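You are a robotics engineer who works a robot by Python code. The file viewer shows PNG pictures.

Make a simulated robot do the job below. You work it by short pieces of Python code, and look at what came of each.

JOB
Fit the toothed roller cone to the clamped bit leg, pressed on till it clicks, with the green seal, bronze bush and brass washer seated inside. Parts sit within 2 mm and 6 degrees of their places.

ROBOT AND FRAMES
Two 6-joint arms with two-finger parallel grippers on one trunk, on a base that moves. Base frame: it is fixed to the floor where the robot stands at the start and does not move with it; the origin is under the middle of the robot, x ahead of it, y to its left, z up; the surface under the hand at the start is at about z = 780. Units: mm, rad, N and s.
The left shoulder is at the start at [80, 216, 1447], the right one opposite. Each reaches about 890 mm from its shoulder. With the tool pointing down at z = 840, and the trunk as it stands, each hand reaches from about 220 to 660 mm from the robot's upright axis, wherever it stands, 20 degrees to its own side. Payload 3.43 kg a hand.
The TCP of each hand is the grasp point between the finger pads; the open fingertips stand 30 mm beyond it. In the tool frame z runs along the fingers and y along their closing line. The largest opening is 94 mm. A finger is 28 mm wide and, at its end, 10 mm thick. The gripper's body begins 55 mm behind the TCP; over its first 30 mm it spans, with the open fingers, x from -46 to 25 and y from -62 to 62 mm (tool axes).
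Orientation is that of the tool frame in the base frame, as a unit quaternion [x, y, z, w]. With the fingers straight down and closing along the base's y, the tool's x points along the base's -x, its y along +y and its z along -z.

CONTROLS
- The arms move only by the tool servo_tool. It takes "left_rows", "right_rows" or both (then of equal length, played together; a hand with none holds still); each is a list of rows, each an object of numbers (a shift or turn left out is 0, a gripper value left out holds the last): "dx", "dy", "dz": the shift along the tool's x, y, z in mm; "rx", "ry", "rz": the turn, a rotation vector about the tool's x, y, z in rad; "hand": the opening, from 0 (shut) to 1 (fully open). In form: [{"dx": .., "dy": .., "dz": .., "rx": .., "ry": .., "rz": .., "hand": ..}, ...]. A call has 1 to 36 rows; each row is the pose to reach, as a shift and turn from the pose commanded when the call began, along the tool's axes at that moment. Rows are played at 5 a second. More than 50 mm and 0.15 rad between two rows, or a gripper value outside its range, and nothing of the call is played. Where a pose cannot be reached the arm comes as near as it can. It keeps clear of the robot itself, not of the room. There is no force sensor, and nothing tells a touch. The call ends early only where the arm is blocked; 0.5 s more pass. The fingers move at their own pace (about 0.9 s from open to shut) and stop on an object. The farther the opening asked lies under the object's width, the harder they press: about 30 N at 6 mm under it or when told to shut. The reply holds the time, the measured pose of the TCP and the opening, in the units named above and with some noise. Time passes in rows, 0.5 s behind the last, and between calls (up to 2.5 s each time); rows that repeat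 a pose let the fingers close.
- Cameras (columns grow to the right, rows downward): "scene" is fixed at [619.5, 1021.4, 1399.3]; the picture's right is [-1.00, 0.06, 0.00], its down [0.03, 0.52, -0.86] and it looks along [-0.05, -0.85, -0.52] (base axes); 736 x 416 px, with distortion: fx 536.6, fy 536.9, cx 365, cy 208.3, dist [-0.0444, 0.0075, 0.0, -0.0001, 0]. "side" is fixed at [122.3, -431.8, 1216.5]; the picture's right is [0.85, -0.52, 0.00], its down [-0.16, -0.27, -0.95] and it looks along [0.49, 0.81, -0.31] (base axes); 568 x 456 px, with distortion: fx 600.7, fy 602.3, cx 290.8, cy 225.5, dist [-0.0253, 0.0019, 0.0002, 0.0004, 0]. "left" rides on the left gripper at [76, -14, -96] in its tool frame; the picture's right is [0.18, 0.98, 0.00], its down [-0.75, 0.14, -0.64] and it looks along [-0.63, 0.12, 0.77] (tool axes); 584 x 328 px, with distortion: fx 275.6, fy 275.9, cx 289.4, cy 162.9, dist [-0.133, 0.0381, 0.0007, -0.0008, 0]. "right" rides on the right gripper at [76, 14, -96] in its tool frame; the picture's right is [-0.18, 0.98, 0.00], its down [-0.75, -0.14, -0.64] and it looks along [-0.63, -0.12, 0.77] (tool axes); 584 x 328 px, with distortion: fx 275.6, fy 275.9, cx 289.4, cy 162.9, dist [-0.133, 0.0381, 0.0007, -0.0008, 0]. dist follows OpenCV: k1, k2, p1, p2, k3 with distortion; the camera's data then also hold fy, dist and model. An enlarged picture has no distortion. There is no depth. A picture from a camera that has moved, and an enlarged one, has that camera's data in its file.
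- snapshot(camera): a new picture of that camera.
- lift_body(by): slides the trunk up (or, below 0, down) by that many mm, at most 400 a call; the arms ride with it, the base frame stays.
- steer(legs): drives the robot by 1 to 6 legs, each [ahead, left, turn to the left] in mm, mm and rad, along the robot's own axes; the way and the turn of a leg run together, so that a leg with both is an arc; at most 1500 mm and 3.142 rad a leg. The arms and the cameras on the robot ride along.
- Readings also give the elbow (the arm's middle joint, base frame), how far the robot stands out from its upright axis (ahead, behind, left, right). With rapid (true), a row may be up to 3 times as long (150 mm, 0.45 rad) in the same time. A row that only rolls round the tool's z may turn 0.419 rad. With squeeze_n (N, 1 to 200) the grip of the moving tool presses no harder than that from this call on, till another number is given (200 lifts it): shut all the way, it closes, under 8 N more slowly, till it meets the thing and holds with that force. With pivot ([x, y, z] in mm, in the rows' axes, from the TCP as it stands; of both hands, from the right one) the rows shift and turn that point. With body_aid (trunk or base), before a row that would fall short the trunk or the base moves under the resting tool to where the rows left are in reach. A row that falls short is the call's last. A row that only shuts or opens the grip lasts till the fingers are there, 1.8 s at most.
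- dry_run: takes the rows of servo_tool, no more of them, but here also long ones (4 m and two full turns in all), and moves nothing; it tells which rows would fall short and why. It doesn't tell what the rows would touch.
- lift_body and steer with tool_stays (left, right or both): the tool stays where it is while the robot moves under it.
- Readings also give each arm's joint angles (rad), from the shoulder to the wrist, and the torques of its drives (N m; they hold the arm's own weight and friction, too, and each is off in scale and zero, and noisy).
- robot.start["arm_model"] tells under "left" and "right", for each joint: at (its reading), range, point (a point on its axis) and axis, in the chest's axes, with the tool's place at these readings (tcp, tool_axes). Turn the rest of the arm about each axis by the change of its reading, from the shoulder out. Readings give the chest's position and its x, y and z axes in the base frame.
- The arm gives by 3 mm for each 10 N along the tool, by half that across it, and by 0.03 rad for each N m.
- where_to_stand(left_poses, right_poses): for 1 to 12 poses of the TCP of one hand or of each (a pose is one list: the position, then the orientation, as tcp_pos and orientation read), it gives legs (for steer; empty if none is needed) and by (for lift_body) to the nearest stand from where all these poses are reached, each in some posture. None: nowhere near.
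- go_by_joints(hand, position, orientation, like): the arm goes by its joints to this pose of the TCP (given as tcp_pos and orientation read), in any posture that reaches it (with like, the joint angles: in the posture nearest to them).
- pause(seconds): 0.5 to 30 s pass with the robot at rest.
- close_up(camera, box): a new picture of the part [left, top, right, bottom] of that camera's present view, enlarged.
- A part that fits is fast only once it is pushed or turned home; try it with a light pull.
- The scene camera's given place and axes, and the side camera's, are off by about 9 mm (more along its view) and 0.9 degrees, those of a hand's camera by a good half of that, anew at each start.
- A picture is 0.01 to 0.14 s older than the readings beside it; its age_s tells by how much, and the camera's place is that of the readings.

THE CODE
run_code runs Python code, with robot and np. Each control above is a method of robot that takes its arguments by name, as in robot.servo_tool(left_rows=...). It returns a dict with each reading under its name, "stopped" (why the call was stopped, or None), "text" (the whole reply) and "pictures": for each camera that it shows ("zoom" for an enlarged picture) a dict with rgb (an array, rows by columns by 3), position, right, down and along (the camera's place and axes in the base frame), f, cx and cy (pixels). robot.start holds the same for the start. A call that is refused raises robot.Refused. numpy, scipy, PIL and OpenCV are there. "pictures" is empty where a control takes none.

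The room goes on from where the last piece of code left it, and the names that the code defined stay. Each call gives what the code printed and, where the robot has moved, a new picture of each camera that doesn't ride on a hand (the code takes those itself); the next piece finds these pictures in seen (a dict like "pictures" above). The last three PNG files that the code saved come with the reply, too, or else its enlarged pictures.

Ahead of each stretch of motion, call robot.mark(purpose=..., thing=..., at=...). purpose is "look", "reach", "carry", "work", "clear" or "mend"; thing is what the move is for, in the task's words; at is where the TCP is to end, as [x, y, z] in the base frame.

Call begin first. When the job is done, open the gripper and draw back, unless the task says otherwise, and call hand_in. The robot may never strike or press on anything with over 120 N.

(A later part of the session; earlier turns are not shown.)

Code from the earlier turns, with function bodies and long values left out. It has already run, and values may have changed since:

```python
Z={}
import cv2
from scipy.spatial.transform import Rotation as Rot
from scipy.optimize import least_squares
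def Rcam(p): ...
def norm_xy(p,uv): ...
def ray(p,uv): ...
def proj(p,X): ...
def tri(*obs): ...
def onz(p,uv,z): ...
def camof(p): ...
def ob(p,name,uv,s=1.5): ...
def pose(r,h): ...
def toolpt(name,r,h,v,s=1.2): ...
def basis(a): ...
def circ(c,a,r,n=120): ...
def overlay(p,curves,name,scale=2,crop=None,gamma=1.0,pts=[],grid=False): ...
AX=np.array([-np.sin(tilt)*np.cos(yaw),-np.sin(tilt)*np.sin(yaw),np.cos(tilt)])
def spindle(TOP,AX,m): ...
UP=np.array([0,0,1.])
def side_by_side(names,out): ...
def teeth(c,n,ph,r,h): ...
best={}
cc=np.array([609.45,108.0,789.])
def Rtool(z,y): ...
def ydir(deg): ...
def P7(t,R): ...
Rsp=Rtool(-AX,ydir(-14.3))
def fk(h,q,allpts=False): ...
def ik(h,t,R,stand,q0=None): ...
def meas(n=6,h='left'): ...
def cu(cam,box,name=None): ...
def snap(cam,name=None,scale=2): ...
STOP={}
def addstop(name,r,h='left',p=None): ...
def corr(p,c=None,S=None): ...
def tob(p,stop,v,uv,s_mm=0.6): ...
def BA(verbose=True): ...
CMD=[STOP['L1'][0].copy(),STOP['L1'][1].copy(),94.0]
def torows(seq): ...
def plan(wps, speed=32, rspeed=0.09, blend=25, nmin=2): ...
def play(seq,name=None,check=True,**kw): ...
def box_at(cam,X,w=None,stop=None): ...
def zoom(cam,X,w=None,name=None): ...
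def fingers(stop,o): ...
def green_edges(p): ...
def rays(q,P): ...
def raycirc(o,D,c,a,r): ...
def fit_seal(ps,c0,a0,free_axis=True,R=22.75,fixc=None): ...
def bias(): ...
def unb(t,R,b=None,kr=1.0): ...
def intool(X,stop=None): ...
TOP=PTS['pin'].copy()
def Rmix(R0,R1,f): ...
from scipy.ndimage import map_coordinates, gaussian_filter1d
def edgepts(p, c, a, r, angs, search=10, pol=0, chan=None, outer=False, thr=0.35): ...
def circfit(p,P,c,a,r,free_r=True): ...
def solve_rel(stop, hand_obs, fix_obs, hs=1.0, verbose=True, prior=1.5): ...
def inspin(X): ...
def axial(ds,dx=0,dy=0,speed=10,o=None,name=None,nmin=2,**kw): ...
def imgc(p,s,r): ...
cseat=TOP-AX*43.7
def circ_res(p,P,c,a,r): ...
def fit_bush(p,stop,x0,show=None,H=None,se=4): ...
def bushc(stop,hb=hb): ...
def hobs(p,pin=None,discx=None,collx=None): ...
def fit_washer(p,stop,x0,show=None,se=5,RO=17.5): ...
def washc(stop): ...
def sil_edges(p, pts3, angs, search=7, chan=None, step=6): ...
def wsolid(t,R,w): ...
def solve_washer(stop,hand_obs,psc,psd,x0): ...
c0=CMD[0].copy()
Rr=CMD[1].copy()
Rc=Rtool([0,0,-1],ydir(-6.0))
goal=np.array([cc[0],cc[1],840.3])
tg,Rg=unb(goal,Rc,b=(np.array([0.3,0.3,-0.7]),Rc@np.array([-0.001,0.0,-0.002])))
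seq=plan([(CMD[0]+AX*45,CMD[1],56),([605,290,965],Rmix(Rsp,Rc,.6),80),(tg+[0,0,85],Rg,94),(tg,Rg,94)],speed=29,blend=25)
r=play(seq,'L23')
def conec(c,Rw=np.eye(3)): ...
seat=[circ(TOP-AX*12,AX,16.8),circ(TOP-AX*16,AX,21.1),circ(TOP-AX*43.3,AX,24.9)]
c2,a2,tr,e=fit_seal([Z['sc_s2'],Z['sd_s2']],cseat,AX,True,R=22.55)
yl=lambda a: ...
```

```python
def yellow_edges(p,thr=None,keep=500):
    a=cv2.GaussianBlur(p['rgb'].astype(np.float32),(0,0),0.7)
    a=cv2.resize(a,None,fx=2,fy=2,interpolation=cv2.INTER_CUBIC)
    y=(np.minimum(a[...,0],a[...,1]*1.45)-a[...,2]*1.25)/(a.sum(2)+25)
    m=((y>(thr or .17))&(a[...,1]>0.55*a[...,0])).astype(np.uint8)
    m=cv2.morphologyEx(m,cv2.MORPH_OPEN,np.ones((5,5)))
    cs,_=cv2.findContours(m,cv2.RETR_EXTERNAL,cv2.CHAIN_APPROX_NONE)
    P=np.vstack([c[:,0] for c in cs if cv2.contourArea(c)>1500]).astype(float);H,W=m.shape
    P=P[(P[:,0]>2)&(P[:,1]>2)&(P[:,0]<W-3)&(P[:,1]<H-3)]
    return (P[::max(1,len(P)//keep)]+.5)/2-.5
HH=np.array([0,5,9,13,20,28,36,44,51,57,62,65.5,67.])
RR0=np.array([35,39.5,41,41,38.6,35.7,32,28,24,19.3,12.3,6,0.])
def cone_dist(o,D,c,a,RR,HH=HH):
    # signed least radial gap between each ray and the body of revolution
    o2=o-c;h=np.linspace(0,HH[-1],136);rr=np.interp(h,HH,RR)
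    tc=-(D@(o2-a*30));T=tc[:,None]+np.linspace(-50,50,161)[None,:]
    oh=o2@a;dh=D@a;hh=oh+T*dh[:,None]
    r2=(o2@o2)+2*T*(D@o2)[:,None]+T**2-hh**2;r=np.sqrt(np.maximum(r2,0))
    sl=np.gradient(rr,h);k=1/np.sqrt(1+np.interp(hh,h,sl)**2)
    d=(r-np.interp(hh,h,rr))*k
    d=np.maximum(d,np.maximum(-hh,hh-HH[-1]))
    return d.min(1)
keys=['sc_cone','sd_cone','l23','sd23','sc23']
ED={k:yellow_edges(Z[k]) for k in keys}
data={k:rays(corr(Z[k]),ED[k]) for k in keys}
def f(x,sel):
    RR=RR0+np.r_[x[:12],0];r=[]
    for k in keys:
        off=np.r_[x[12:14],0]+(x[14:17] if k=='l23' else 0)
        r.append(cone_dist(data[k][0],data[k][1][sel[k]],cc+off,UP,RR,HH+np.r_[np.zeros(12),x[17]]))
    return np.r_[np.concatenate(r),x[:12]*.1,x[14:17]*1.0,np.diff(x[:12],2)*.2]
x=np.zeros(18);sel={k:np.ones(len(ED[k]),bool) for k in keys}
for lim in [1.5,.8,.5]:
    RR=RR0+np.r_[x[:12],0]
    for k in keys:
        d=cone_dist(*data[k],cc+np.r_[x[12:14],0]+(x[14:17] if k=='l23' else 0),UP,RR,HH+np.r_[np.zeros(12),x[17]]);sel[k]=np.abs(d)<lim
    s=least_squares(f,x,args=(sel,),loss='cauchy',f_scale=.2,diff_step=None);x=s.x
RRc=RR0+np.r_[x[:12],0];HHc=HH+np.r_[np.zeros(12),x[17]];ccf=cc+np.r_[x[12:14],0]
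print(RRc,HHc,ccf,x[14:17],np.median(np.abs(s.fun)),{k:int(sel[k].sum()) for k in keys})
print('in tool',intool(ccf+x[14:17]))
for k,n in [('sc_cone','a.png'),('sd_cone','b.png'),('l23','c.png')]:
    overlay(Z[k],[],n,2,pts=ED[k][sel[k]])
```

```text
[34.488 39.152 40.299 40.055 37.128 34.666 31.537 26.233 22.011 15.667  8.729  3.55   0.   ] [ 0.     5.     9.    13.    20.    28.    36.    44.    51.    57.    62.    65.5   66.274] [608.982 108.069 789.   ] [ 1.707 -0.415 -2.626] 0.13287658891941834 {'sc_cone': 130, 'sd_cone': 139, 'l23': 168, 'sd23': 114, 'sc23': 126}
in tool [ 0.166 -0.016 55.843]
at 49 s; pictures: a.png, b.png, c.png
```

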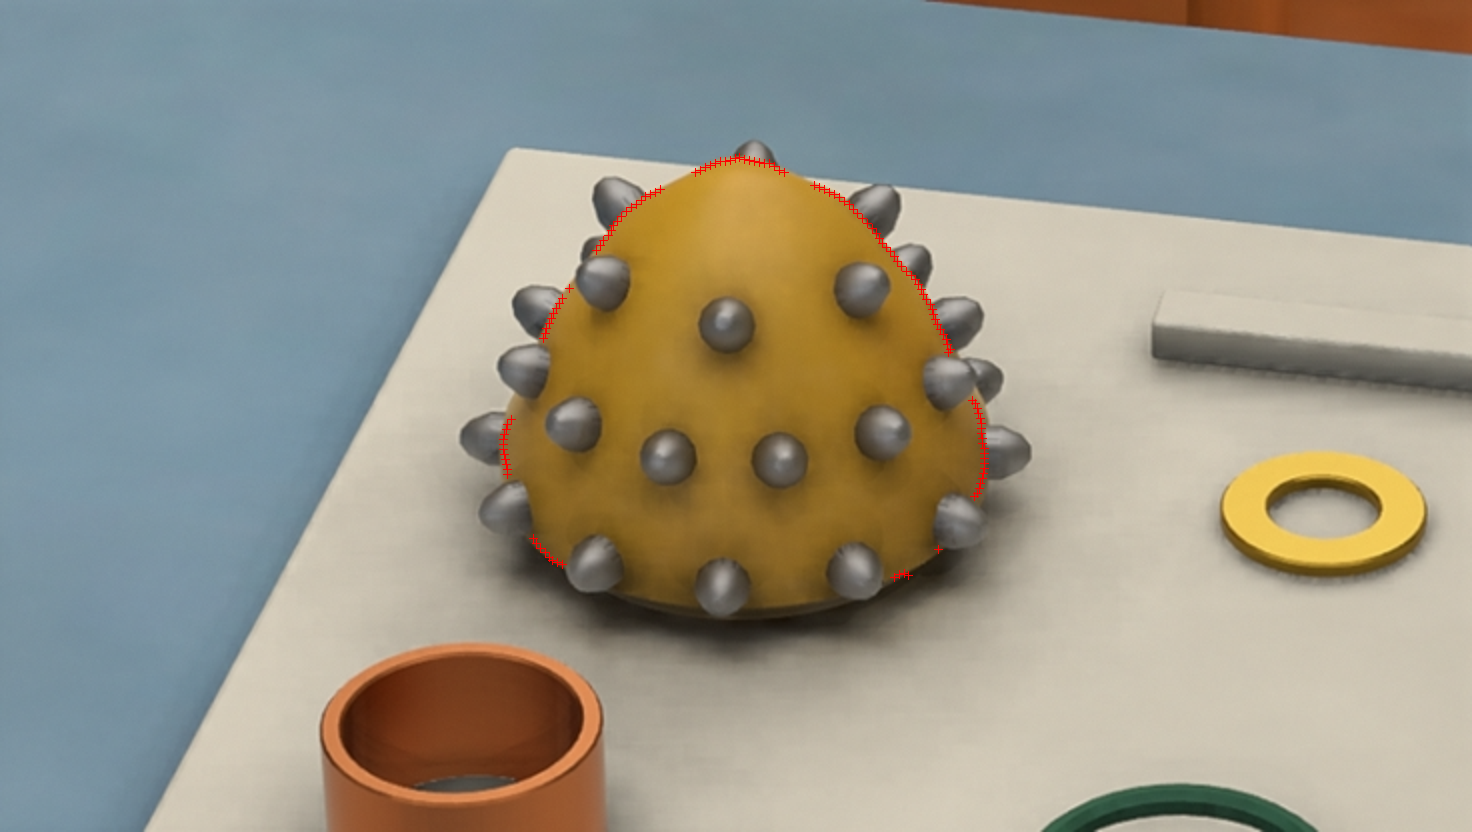

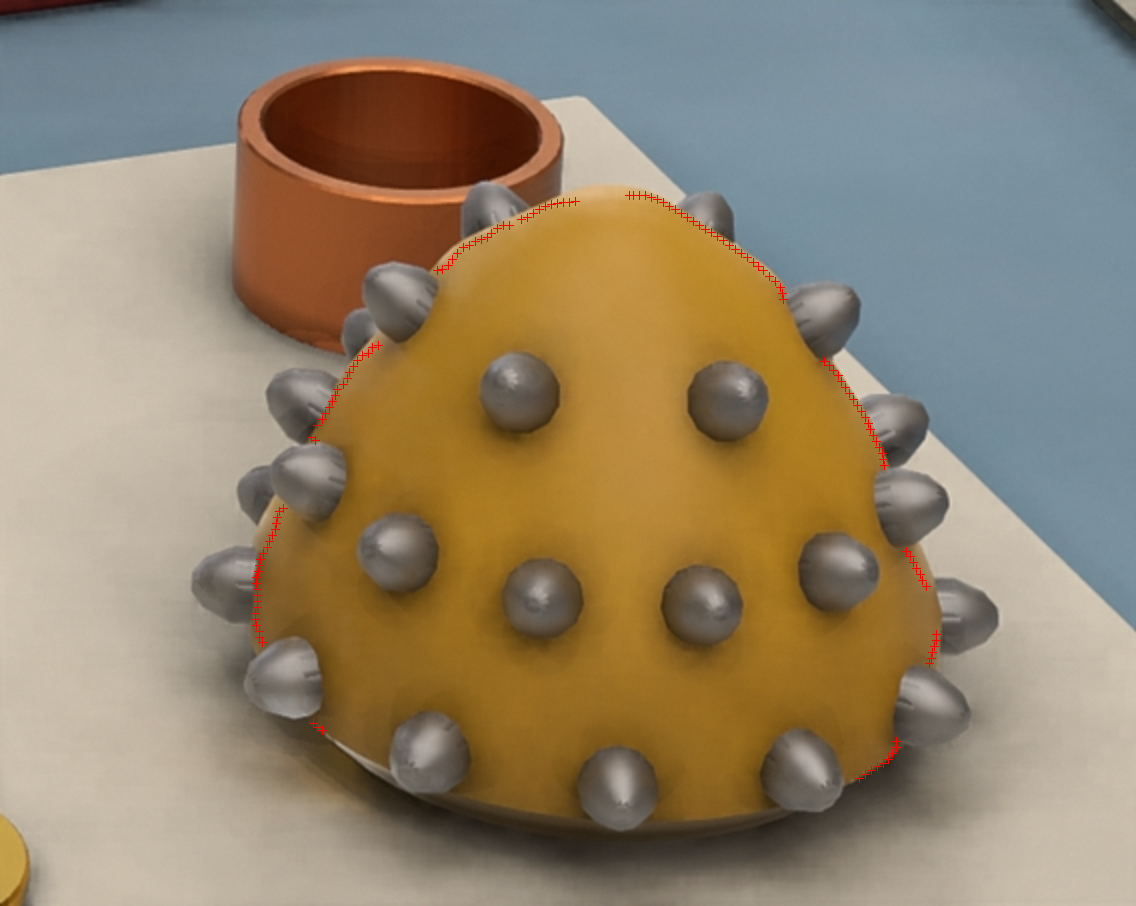

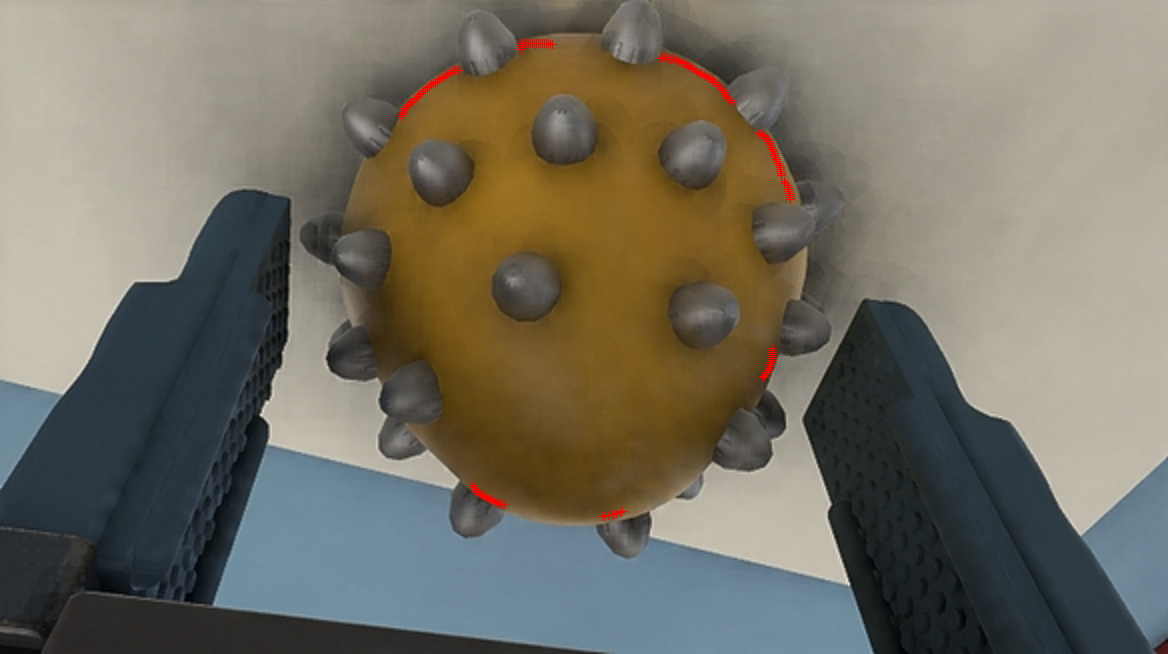

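```python
RRb=np.array([35,39.7,41,40.8,38.2,35.3,31.8,27,22.6,17,10,4.5,0.])
SH=np.array([40.3,12.5,.05, 33.5,31,.40, 23,49.5,.75, 4.6,7.6, .93,.70,.36, np.radians(24.05)])
ang=np.linspace(0,2*np.pi,20,endpoint=False)
def teeth_pts(sh):
    out=[];rho,L=sh[9:11];prof=[(0,1),(.2,.99),(.45,sh[11]),(.72,sh[12]),(.92,sh[13]),(1,.05)]
    for row,(n,dph) in enumerate([(12,0),(12,np.radians(15)),(6,0)]):
        rb,hb_,el=sh[3*row:3*row+3];t=sh[14]+dph+np.arange(n)*2*np.pi/n
        er=np.c_[np.cos(t),np.sin(t),0*t];et=np.c_[-np.sin(t),np.cos(t),0*t]
        nn=er*np.cos(el)+UP*np.sin(el);bb=np.cross(nn,et);B=er*rb+UP*hb_
        out.append(np.concatenate([B[:,None]+nn[:,None]*L*a+rho*b*(et[:,None]*np.cos(ang)[None,:,None]+bb[:,None]*np.sin(ang)[None,:,None]) for a,b in prof],1))
    return np.concatenate(out,0)
DIRS=np.c_[np.cos(np.linspace(0,2*np.pi,16,endpoint=False)+.1),np.sin(np.linspace(0,2*np.pi,16,endpoint=False)+.1)]
def finger_boxes(stop,o):
    return [(np.array([-16,o/2-1,-60]),np.array([16,o/2+19,31])),(np.array([-16,-o/2-19,-60]),np.array([16,-o/2+1,31])),(np.array([-48,-66,-200]),np.array([27,66,-42]))]
def teeth_edges(p,c,Rw,sh,se_mm,occ=None):
    q=corr(p);T=teeth_pts(sh);W=T@Rw.T+c;uv=proj(q,W.reshape(-1,3)).reshape(len(T),-1,2)
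    o=np.array(q['position']);ol=Rw.T@(o-c);dist=np.linalg.norm(W.mean(1)-o,axis=1)
    hulls=[cv2.convexHull(u.astype(np.float32)) for u in uv]
    img=cv2.GaussianBlur(p['rgb'].astype(np.float32),(0,0),.6).astype(float);H,Wd=img.shape[:2];E=[]
    for i in range(len(T)):
        se=se_mm*q['f']/dist[i];ss=np.arange(-se,se+.01,.25)
        for n in DIRS:
            j=np.argmax(uv[i]@n);P=T[i,j];d=ol-P;d/=np.linalg.norm(d);X=P+d*np.arange(1.5,90,1.)[:,None]
            ins=(X[:,2]>0)&(X[:,2]<67)&(np.hypot(X[:,0],X[:,1])<np.interp(X[:,2],HH,RRb)+.15)
            if ins.any(): continue
            if any(k!=i and cv2.pointPolygonTest(hulls[k],(float(uv[i,j,0]),float(uv[i,j,1])),True)>-se*.6 and dist[k]<dist[i]+40 for k in range(len(T)) if abs(uv[k].mean(0)-uv[i,j]).max()<9*q['f']/dist[i] and (dist[k]<dist[i] )): continue
            if occ:
                t,R=STOP[occ[0]];dd=o-W[i,j];Y=(W[i,j]+dd/np.linalg.norm(dd)*np.arange(0,min(200,dist[i]-25),1.5)[:,None]-t)@R
                if any(((Y>a)&(Y<b)).all(1).any() for a,b in finger_boxes(*occ)): continue
            L=uv[i,j]+ss[:,None]*n
            if L.min()<1 or L[:,0].max()>Wd-2 or L[:,1].max()>H-2: continue
            pr=np.array([map_coordinates(img[...,k],[L[:,1],L[:,0]],order=1) for k in range(3)])
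            pr=np.vstack([pr.mean(0)*.7,(pr[0]-pr[2])*1.0])
            g=np.linalg.norm(gaussian_filter1d(pr,2,axis=1,order=1,mode='nearest'),axis=0);k=int(np.argmax(g))
            if 1<k<len(g)-2 and g[k]>1.0: E.append((i,n,L[k],dist[i]/q['f']))
    return (np.array([e[0] for e in E]),np.array([e[1] for e in E]),np.array([e[2] for e in E]),np.array([e[3] for e in E]))
def teeth_res(q,E,c,Rw,T,off=0):
    uv=proj(q,(T@Rw.T+c).reshape(-1,3)).reshape(len(T),-1,2)+off
    return (np.einsum('ijk,ik->ij',uv[E[0]],E[1]).max(1)-(E[2]*E[1]).sum(1))*E[3]
keys=['sc_cone','sd_cone','l23','r_tray'];occs={'l23':('L23',93.8)}
x=np.r_[SH,np.zeros(2),np.zeros(3),np.zeros(3)]
def cpos(x,k): return cc+np.r_[x[15:17],0]+(x[17:20] if k=='l23' else x[20:23] if k=='r_tray' else 0)
for se in [2,1.2,.8]:
    EE={k:teeth_edges(Z[k],cpos(x,k),np.eye(3),x[:15],se,occs.get(k)) for k in keys};Q={k:corr(Z[k]) for k in keys}
    def f(x):
        T=teeth_pts(x[:15]);return np.r_[np.concatenate([teeth_res(Q[k],EE[k],cpos(x,k),np.eye(3),T) for k in keys]),x[17:23]*.15,(x[:15]-SH)*.03]
    s=least_squares(f,x,loss='cauchy',f_scale=.15,x_scale='jac');x=s.x
    print(x,np.median(np.abs(s.fun)),{k:len(EE[k][0]) for k in keys})
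SHf=x[:15].copy();ccf=cpos(x,'sc_cone');cl23=cpos(x,'l23');print(ccf,'in tool',intool(cl23),np.degrees(SHf[14]))
for k,n in [('sc_cone','a.png'),('sd_cone','b.png'),('l23','c.png')]:
    overlay(Z[k],[],n,2.4,pts=EE[k][2],crop={'sc_cone':(200,50,540,350),'sd_cone':(80,70,520,440),'l23':(100,0,500,327)}[k])
```

```text
[40.918 11.884  0.087 34.139 31.002  0.416 22.988 50.067  0.652  4.518  7.192  0.881  0.688  0.361  0.421 -0.448  0.453  1.705 -0.459 -2.179  0.386
 -1.139 -0.389] 0.11532064125067826 {'sc_cone': 302, 'sd_cone': 285, 'l23': 228, 'r_tray': 187}
[40.941 11.9    0.081 34.198 31.018  0.421 22.944 50.068  0.624  4.552  7.168  0.88   0.69   0.365  0.421 -0.439  0.437  1.769 -0.434 -2.304  0.399
 -1.126 -0.438] 0.10539778368359964 {'sc_cone': 322, 'sd_cone': 306, 'l23': 270, 'r_tray': 219}
[40.93  11.898  0.079 34.195 31.016  0.425 22.944 50.052  0.631  4.544  7.162  0.883  0.693  0.366  0.421 -0.426  0.434  1.738 -0.431 -2.275  0.368
 -1.146 -0.357] 0.10460498492325848 {'sc_cone': 323, 'sd_cone': 309, 'l23': 269, 'r_tray': 219}
[609.024 108.434 789.   ] in tool [ 0.129  0.34  55.492] 24.10135696907938
at 49 s; pictures: a.png, b.png, c.png
```

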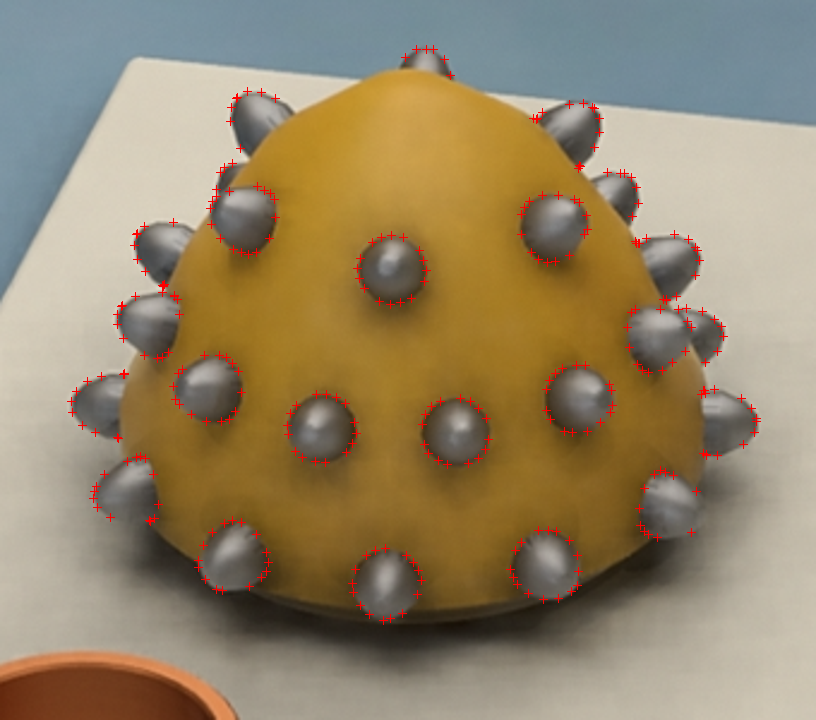

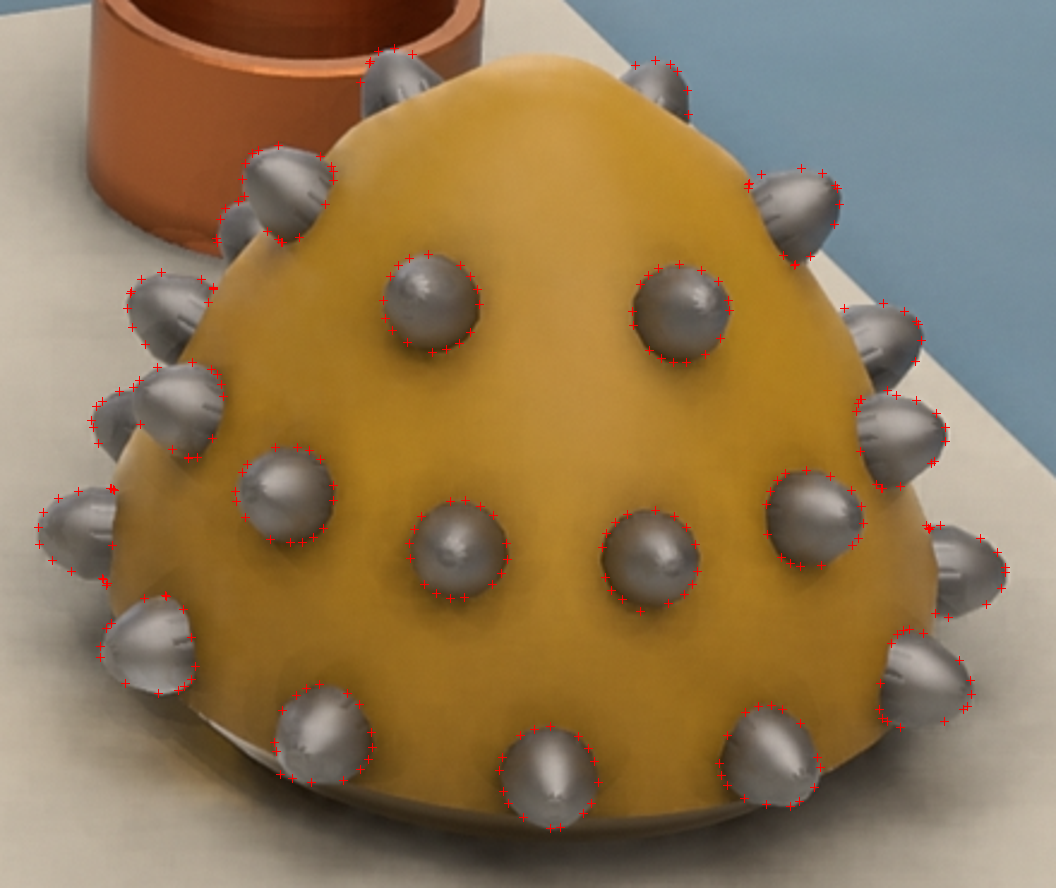

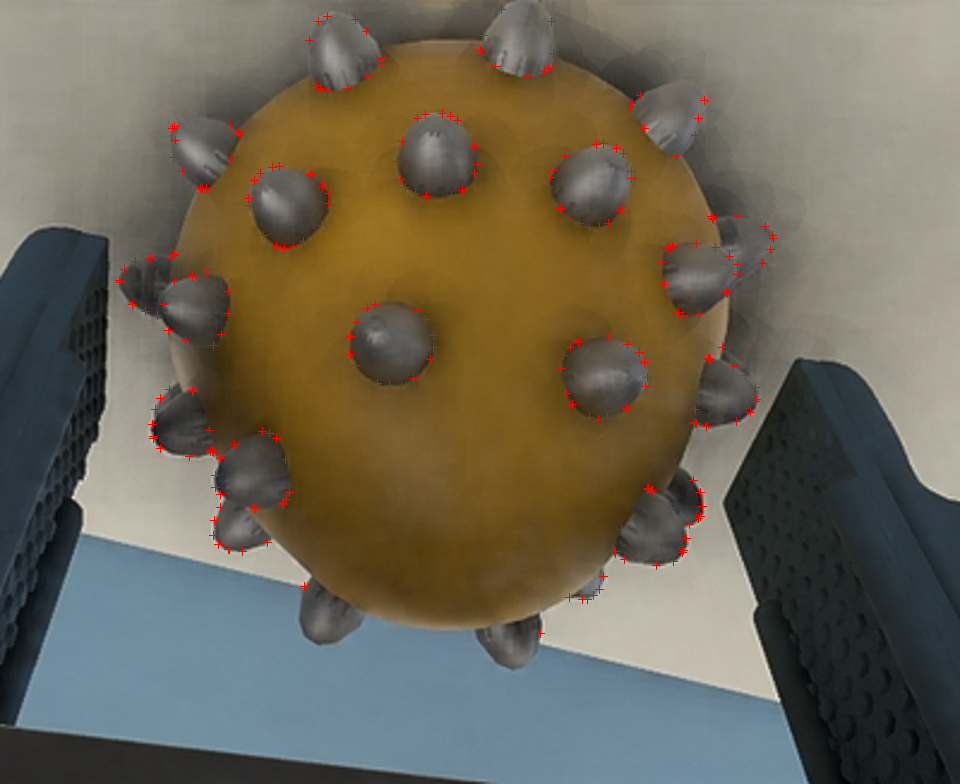

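```python
print(intool(ccf))
Rr=CMD[1]@Rot.from_rotvec([0.001,0.002,0]).as_matrix();c1=CMD[0]+CMD[1]@[1.3,.4,1.7]
r=play([(c1,Rr,94),(c1,Rr,80),(c1,Rr,60),(c1,Rr,55)],'L24',check=False)
def fit_cone(pics,c0,R0,ses=(2,1.2,.8),occ=None,offs=None,rot_prior=0.05,extra=None,verbose=True):
    x=np.zeros(6);T=teeth_pts(SHf);Q=[corr(p) for p in pics];offs=offs or [0]*len(pics)
    mk=lambda x:(c0+R0@x[:3],R0@Rot.from_rotvec(x[3:6]).as_matrix())
    for se in ses:
        EE=[teeth_edges(p,*mk(x),SHf,se,occ) for p in pics]
        def f(x):
            c,Rw=mk(x);return np.r_[np.concatenate([teeth_res(q,E,c,Rw,T,o) for q,E,o in zip(Q,EE,offs)]),x[3:6]*rot_prior]
        s=least_squares(f,x,loss='cauchy',f_scale=.15,x_scale=[1,1,1,.03,.03,.03]);x=s.x
    if verbose: print('fit',np.median(np.abs(s.fun)).round(3),[len(E[0]) for E in EE])
    return mk(x)+(EE,)
Z['l24']=zoom('left',cc+[0,0,30],330);Z['sc24']=zoom('scene',cc+[0,0,35]);Z['sd24']=zoom('side',cc+[0,0,35],110)
occ=('L24',r['left_opening'])
c,Rw,EE=fit_cone([Z['sc24'],Z['sd24']],ccf,np.eye(3),occ=occ);print('fixed',c,Rot.from_matrix(Rw).as_rotvec()*1000,intool(c))
c2,Rw2,E2=fit_cone([Z['l24']],cl23,np.eye(3),occ=occ);print('hand',intool(c2),Rot.from_matrix(Rw2).as_rotvec()*1000)
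overlay(Z['l24'],fingers(*occ),'a.png',2.5,pts=E2[0][2]);overlay(Z['sc24'],[],'b.png',2,pts=EE[0][2]);overlay(Z['sd24'],[],'c.png',2,pts=EE[1][2])
```

```text
[ 1.897  0.585 53.213]
L24 clock 50.7 stopped None tcp [608.15 108.79 839.34] err(tool) [-0.19  0.58 -0.04] rot mrad [-2.2  6.3  1.4] open 79.1 tq [-0.51, 12.77, -0.21, 8.76, 0.59, 0.25, 0.04] chest [54.5, 112.3, 1446.9]
fit 0.108 [230, 176]
fixed [608.923 108.307 789.063] [-1.673  1.107 -0.26 ] [-1.231 -0.407 50.266]
fit 0.068 [235]
hand [-2.166  0.158 52.146] [ 0.541  1.163 -2.962]
at 51 s; pictures: scene, side, a.png, b.png, c.png
```

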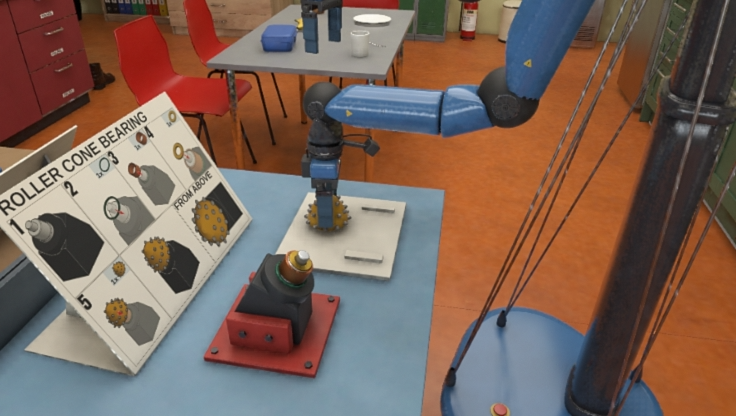

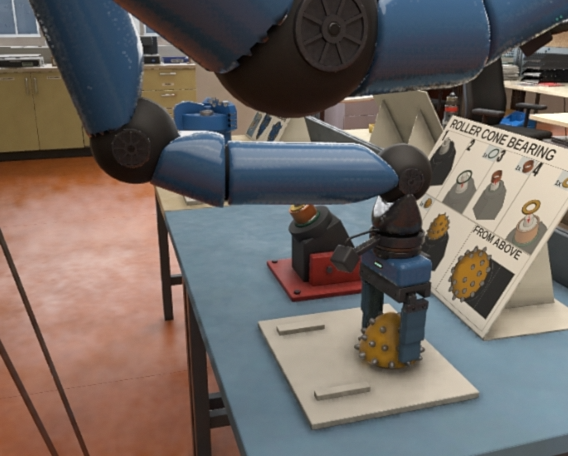

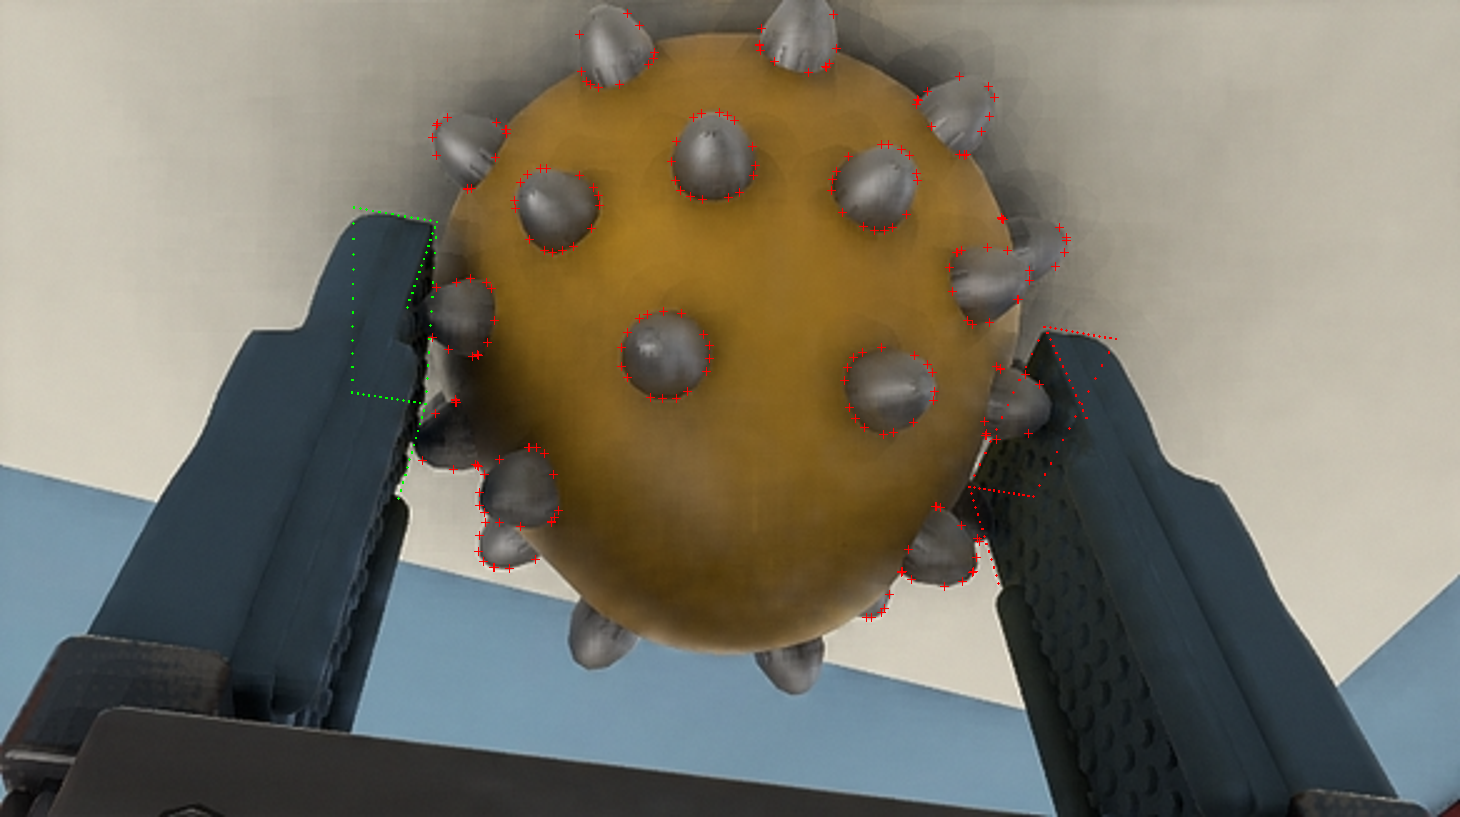

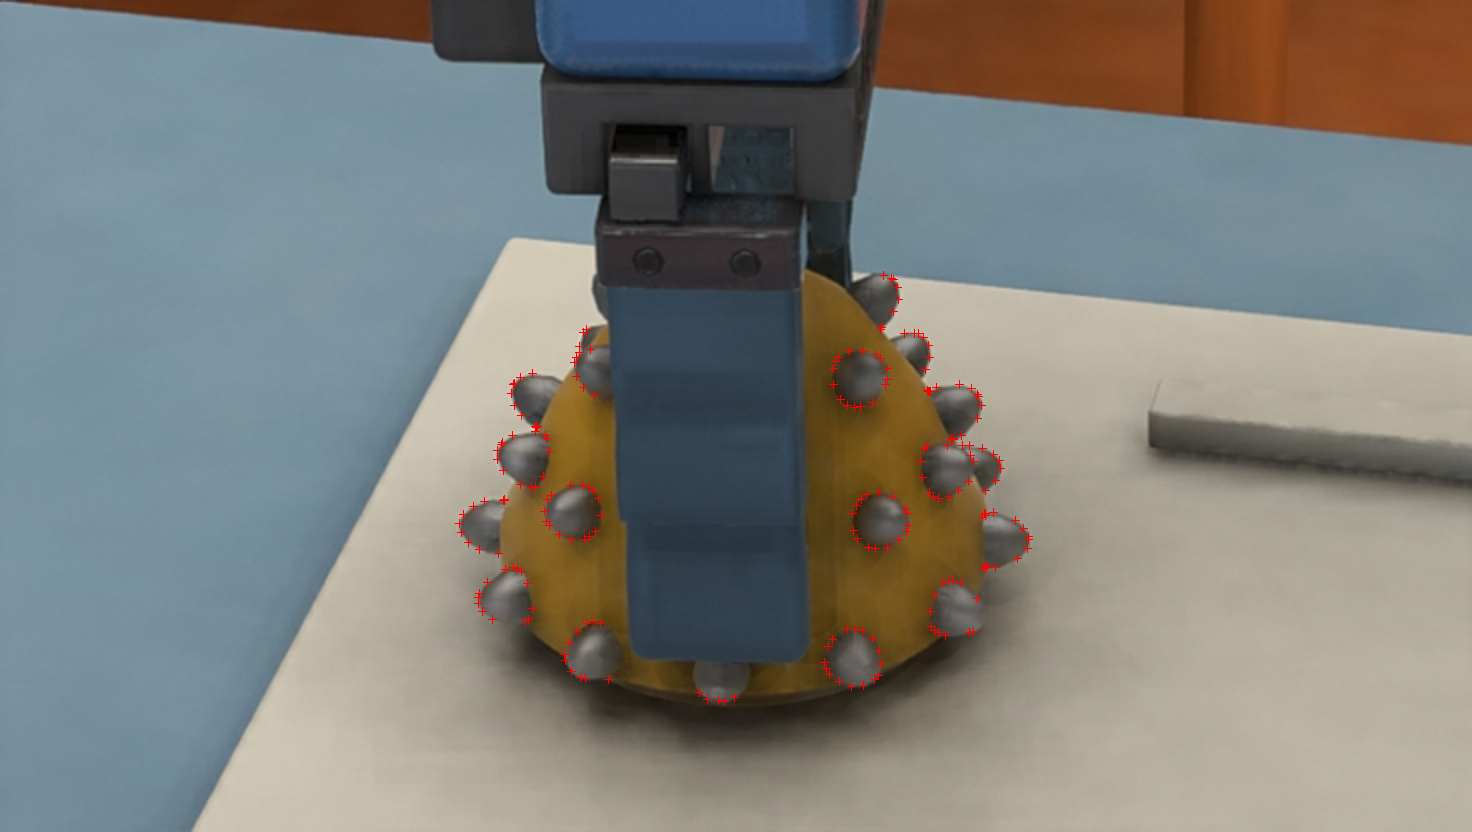

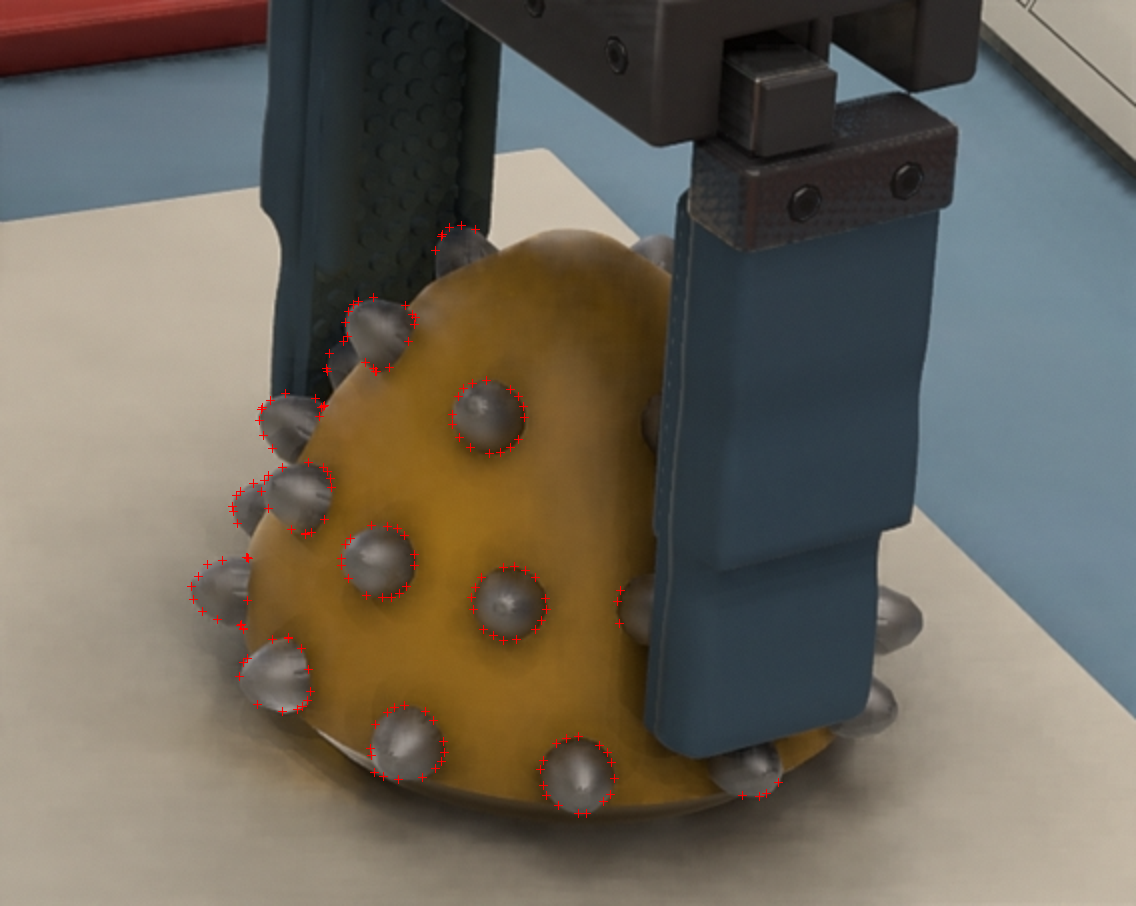

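```python
t,R=STOP['L24'];hcT=(intool(c2),R.T@Rw2);hc=np.array([-.9,-.1,50.2]);RcT=R.T@Rw
robot.mark(purpose='carry',thing='roller cone',at=(TOP-AX*45.5-Rsp@hc).tolist())
r=play(plan([(CMD[0]+[0,0,25],CMD[1],None)],speed=11),'L25')
t,R=STOP['L25'];occ=('L25',r['left_opening'])
Z['l25']=zoom('left',t+R@hc+[0,0,30],330)
c2,Rw2,E2=fit_cone([Z['l25']],t+R@hcT[0],R@hcT[1],occ=occ);print('hand',intool(c2),'was',hcT[0],Rot.from_matrix(R.T@Rw2@hcT[1].T).as_rotvec()*1000)
Z['sd25']=zoom('side',t+R@hc+[0,0,25],110,'b.png')
overlay(Z['l25'],[],'a.png',2,pts=E2[0][2])
```

```text
L25 clock 51.8 stopped None tcp [608.78 108.75 863.87] err(tool) [-0.82  0.6   0.43] rot mrad [-1.9  6.8  1. ] open 79.1 tq [0.7, 16.57, -0.2, 11.43, 0.03, -0.08, 0.01] chest [55.8, 111.2, 1446.9]
fit 0.064 [245]
hand [-2.296  0.182 52.159] was [-2.166  0.158 52.146] [-0.906 -1.937 -0.293]
at 52 s; pictures: scene, side, b.png, a.png
```

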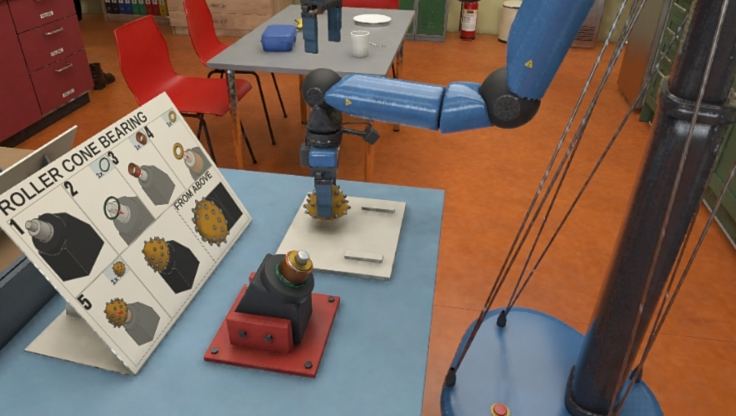

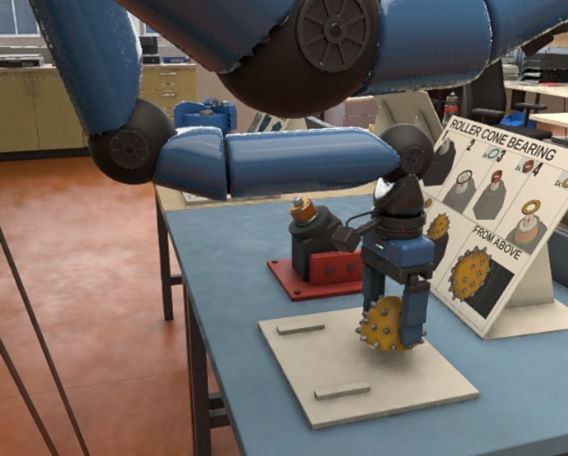

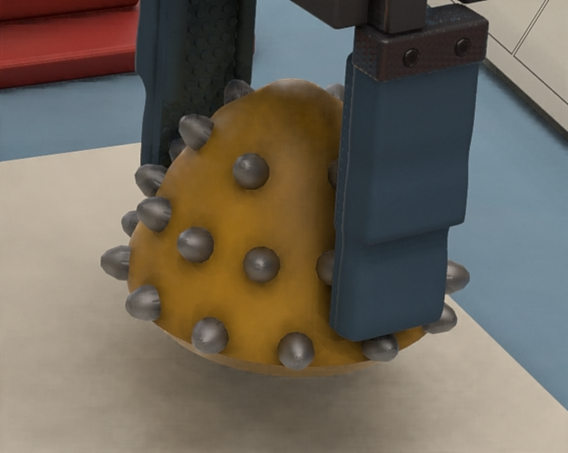

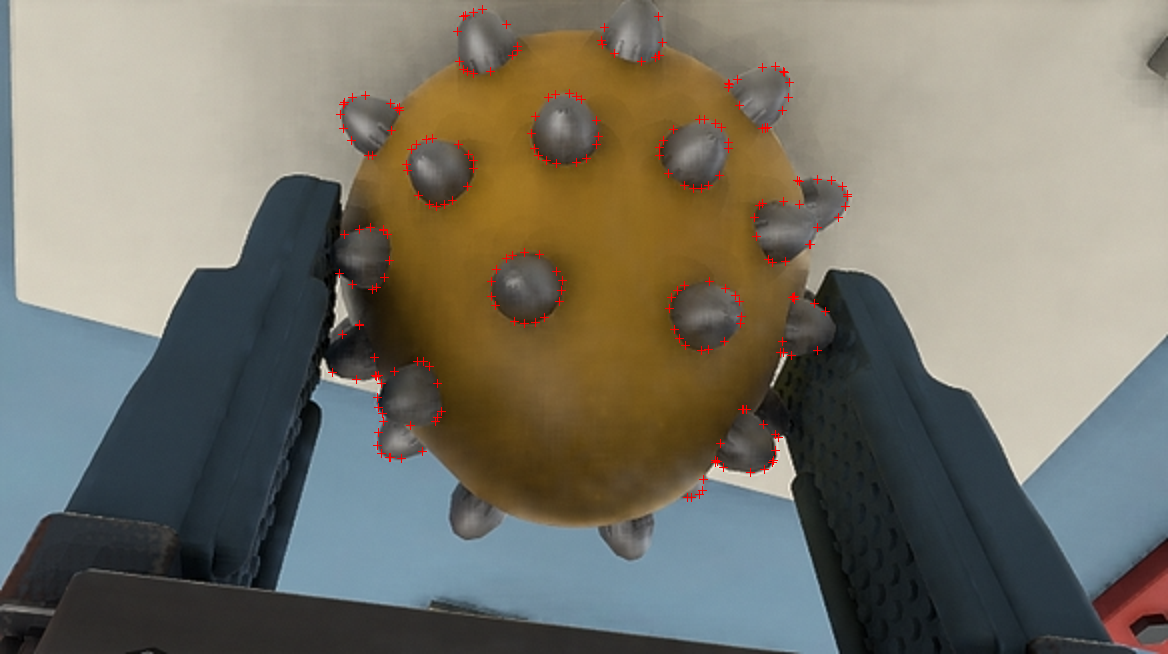

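```python
aT=RcT@[0,0,-1.];print('cone axis in tool',aT)
Ral=Rsp@Rot.align_vectors([[0,0,1.]],[aT])[0].as_matrix()
Rg=Ral@Rot.from_rotvec([0.002,-0.003,0]).as_matrix()
goal=TOP-AX*3-Ral@hc-Rsp@[-.3,-.4,1.2]
seq=plan([([612,135,945],Rmix(Rc,Rg,.12),None),([606,300,1010],Rmix(Rc,Rg,.8),None),(goal+AX*32,Rg,None),(goal,Rg,None)],speed=23,blend=25)
print(len(seq));print(np.array([inspin(q[0]+q[1]@hc) for q in seq[-12:]]).round(1))
r=play(seq,'L26')
t,R=STOP['L26'];occ=('L26',r['left_opening']);print('base by reading',inspin(t+R@hc))
def cone_look(stop,s_look):
    t,R=STOP[stop];occ=(stop,play.r['left_opening'])
    pl=zoom('left',t+R@(hc+[10,0,-15]),360);ps=zoom('scene',t+R@(hc-[0,0,15]),140);pd=zoom('side',t+R@(hc-[0,0,12]),110)
    Z['l_'+stop],Z['sc_'+stop],Z['sd_'+stop]=pl,ps,pd
    c2,Rw2,E2=fit_cone([pl],t+R@hcT[0],R@hcT[1],occ=occ);print('in hand',intool(c2),'was',hcT[0],Rot.from_matrix(R.T@Rw2@hcT[1].T).as_rotvec()*1000,'axis rel',Rsp.T@Rw2@[0,0,-1.])
    c,Rw,EE=fit_cone([ps,pd],t+R@hc+(c2-t-R@hcT[0])-Rsp@[0,1.3,0],Rw2,occ=occ,offs=[0,np.array([-1.2,-.2])]);print('fixed: base rel',inspin(c),'axis rel',Rsp.T@Rw@[0,0,-1.])
    return c,Rw,c2,Rw2,(pl,ps,pd),[E2[0]]+EE
c,Rw,c2,Rw2,pics,EE=cone_look('L26',3)
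SM=[(16,21.1),(43.3,24.9),(46.3,39.5)]
for p,E,n in zip(pics,EE,['a.png','b.png','c.png']): overlay(p,spindle(TOP,AX,SM),n,2.5 if n=='a.png' else 2,pts=E[2],grid=20,gamma=.85)
```

```text
cone axis in tool [-0.007 -0.002  1.   ]
24
[[ -24.1 -135.5  -10.5]
 [ -23.9 -114.7  -18.5]
 [ -20.8  -93.1  -22.7]
 [ -15.8  -71.1  -24.4]
 [ -10.9  -49.   -26.2]
 [  -6.2  -27.8  -27.9]
 [  -2.2  -10.3  -28.9]
 [  -0.3   -1.6  -23.3]
 [   0.1    0.3  -13.5]
 [   0.1    0.3   -5. ]
 [   0.1    0.3    0.1]
 [   0.1    0.3    1.8]]
L26 clock 57.0 stopped None tcp [620.67 417.04 975.33] err(tool) [-0.76  2.42  0.01] rot mrad [-1.   8.5 -3.7] open 79.1 tq [0.39, 13.56, -0.23, 13.04, 1.13, 1.13, 0.06] chest [55.2, 111.8, 1445.7]
base by reading [-0.179  2.768  1.82 ]
fit 0.079 [255]
in hand [-2.202  0.093 52.144] was [-2.166  0.158 52.146] [ 0.192 -1.138  0.532] axis rel [0.005 0.001 1.   ]
fit 0.091 [171, 221]
fixed: base rel [-0.327  0.446  1.657] axis rel [ 0.006 -0.003  1.   ]
at 57 s; pictures: scene, side, a.png, b.png, c.png
```

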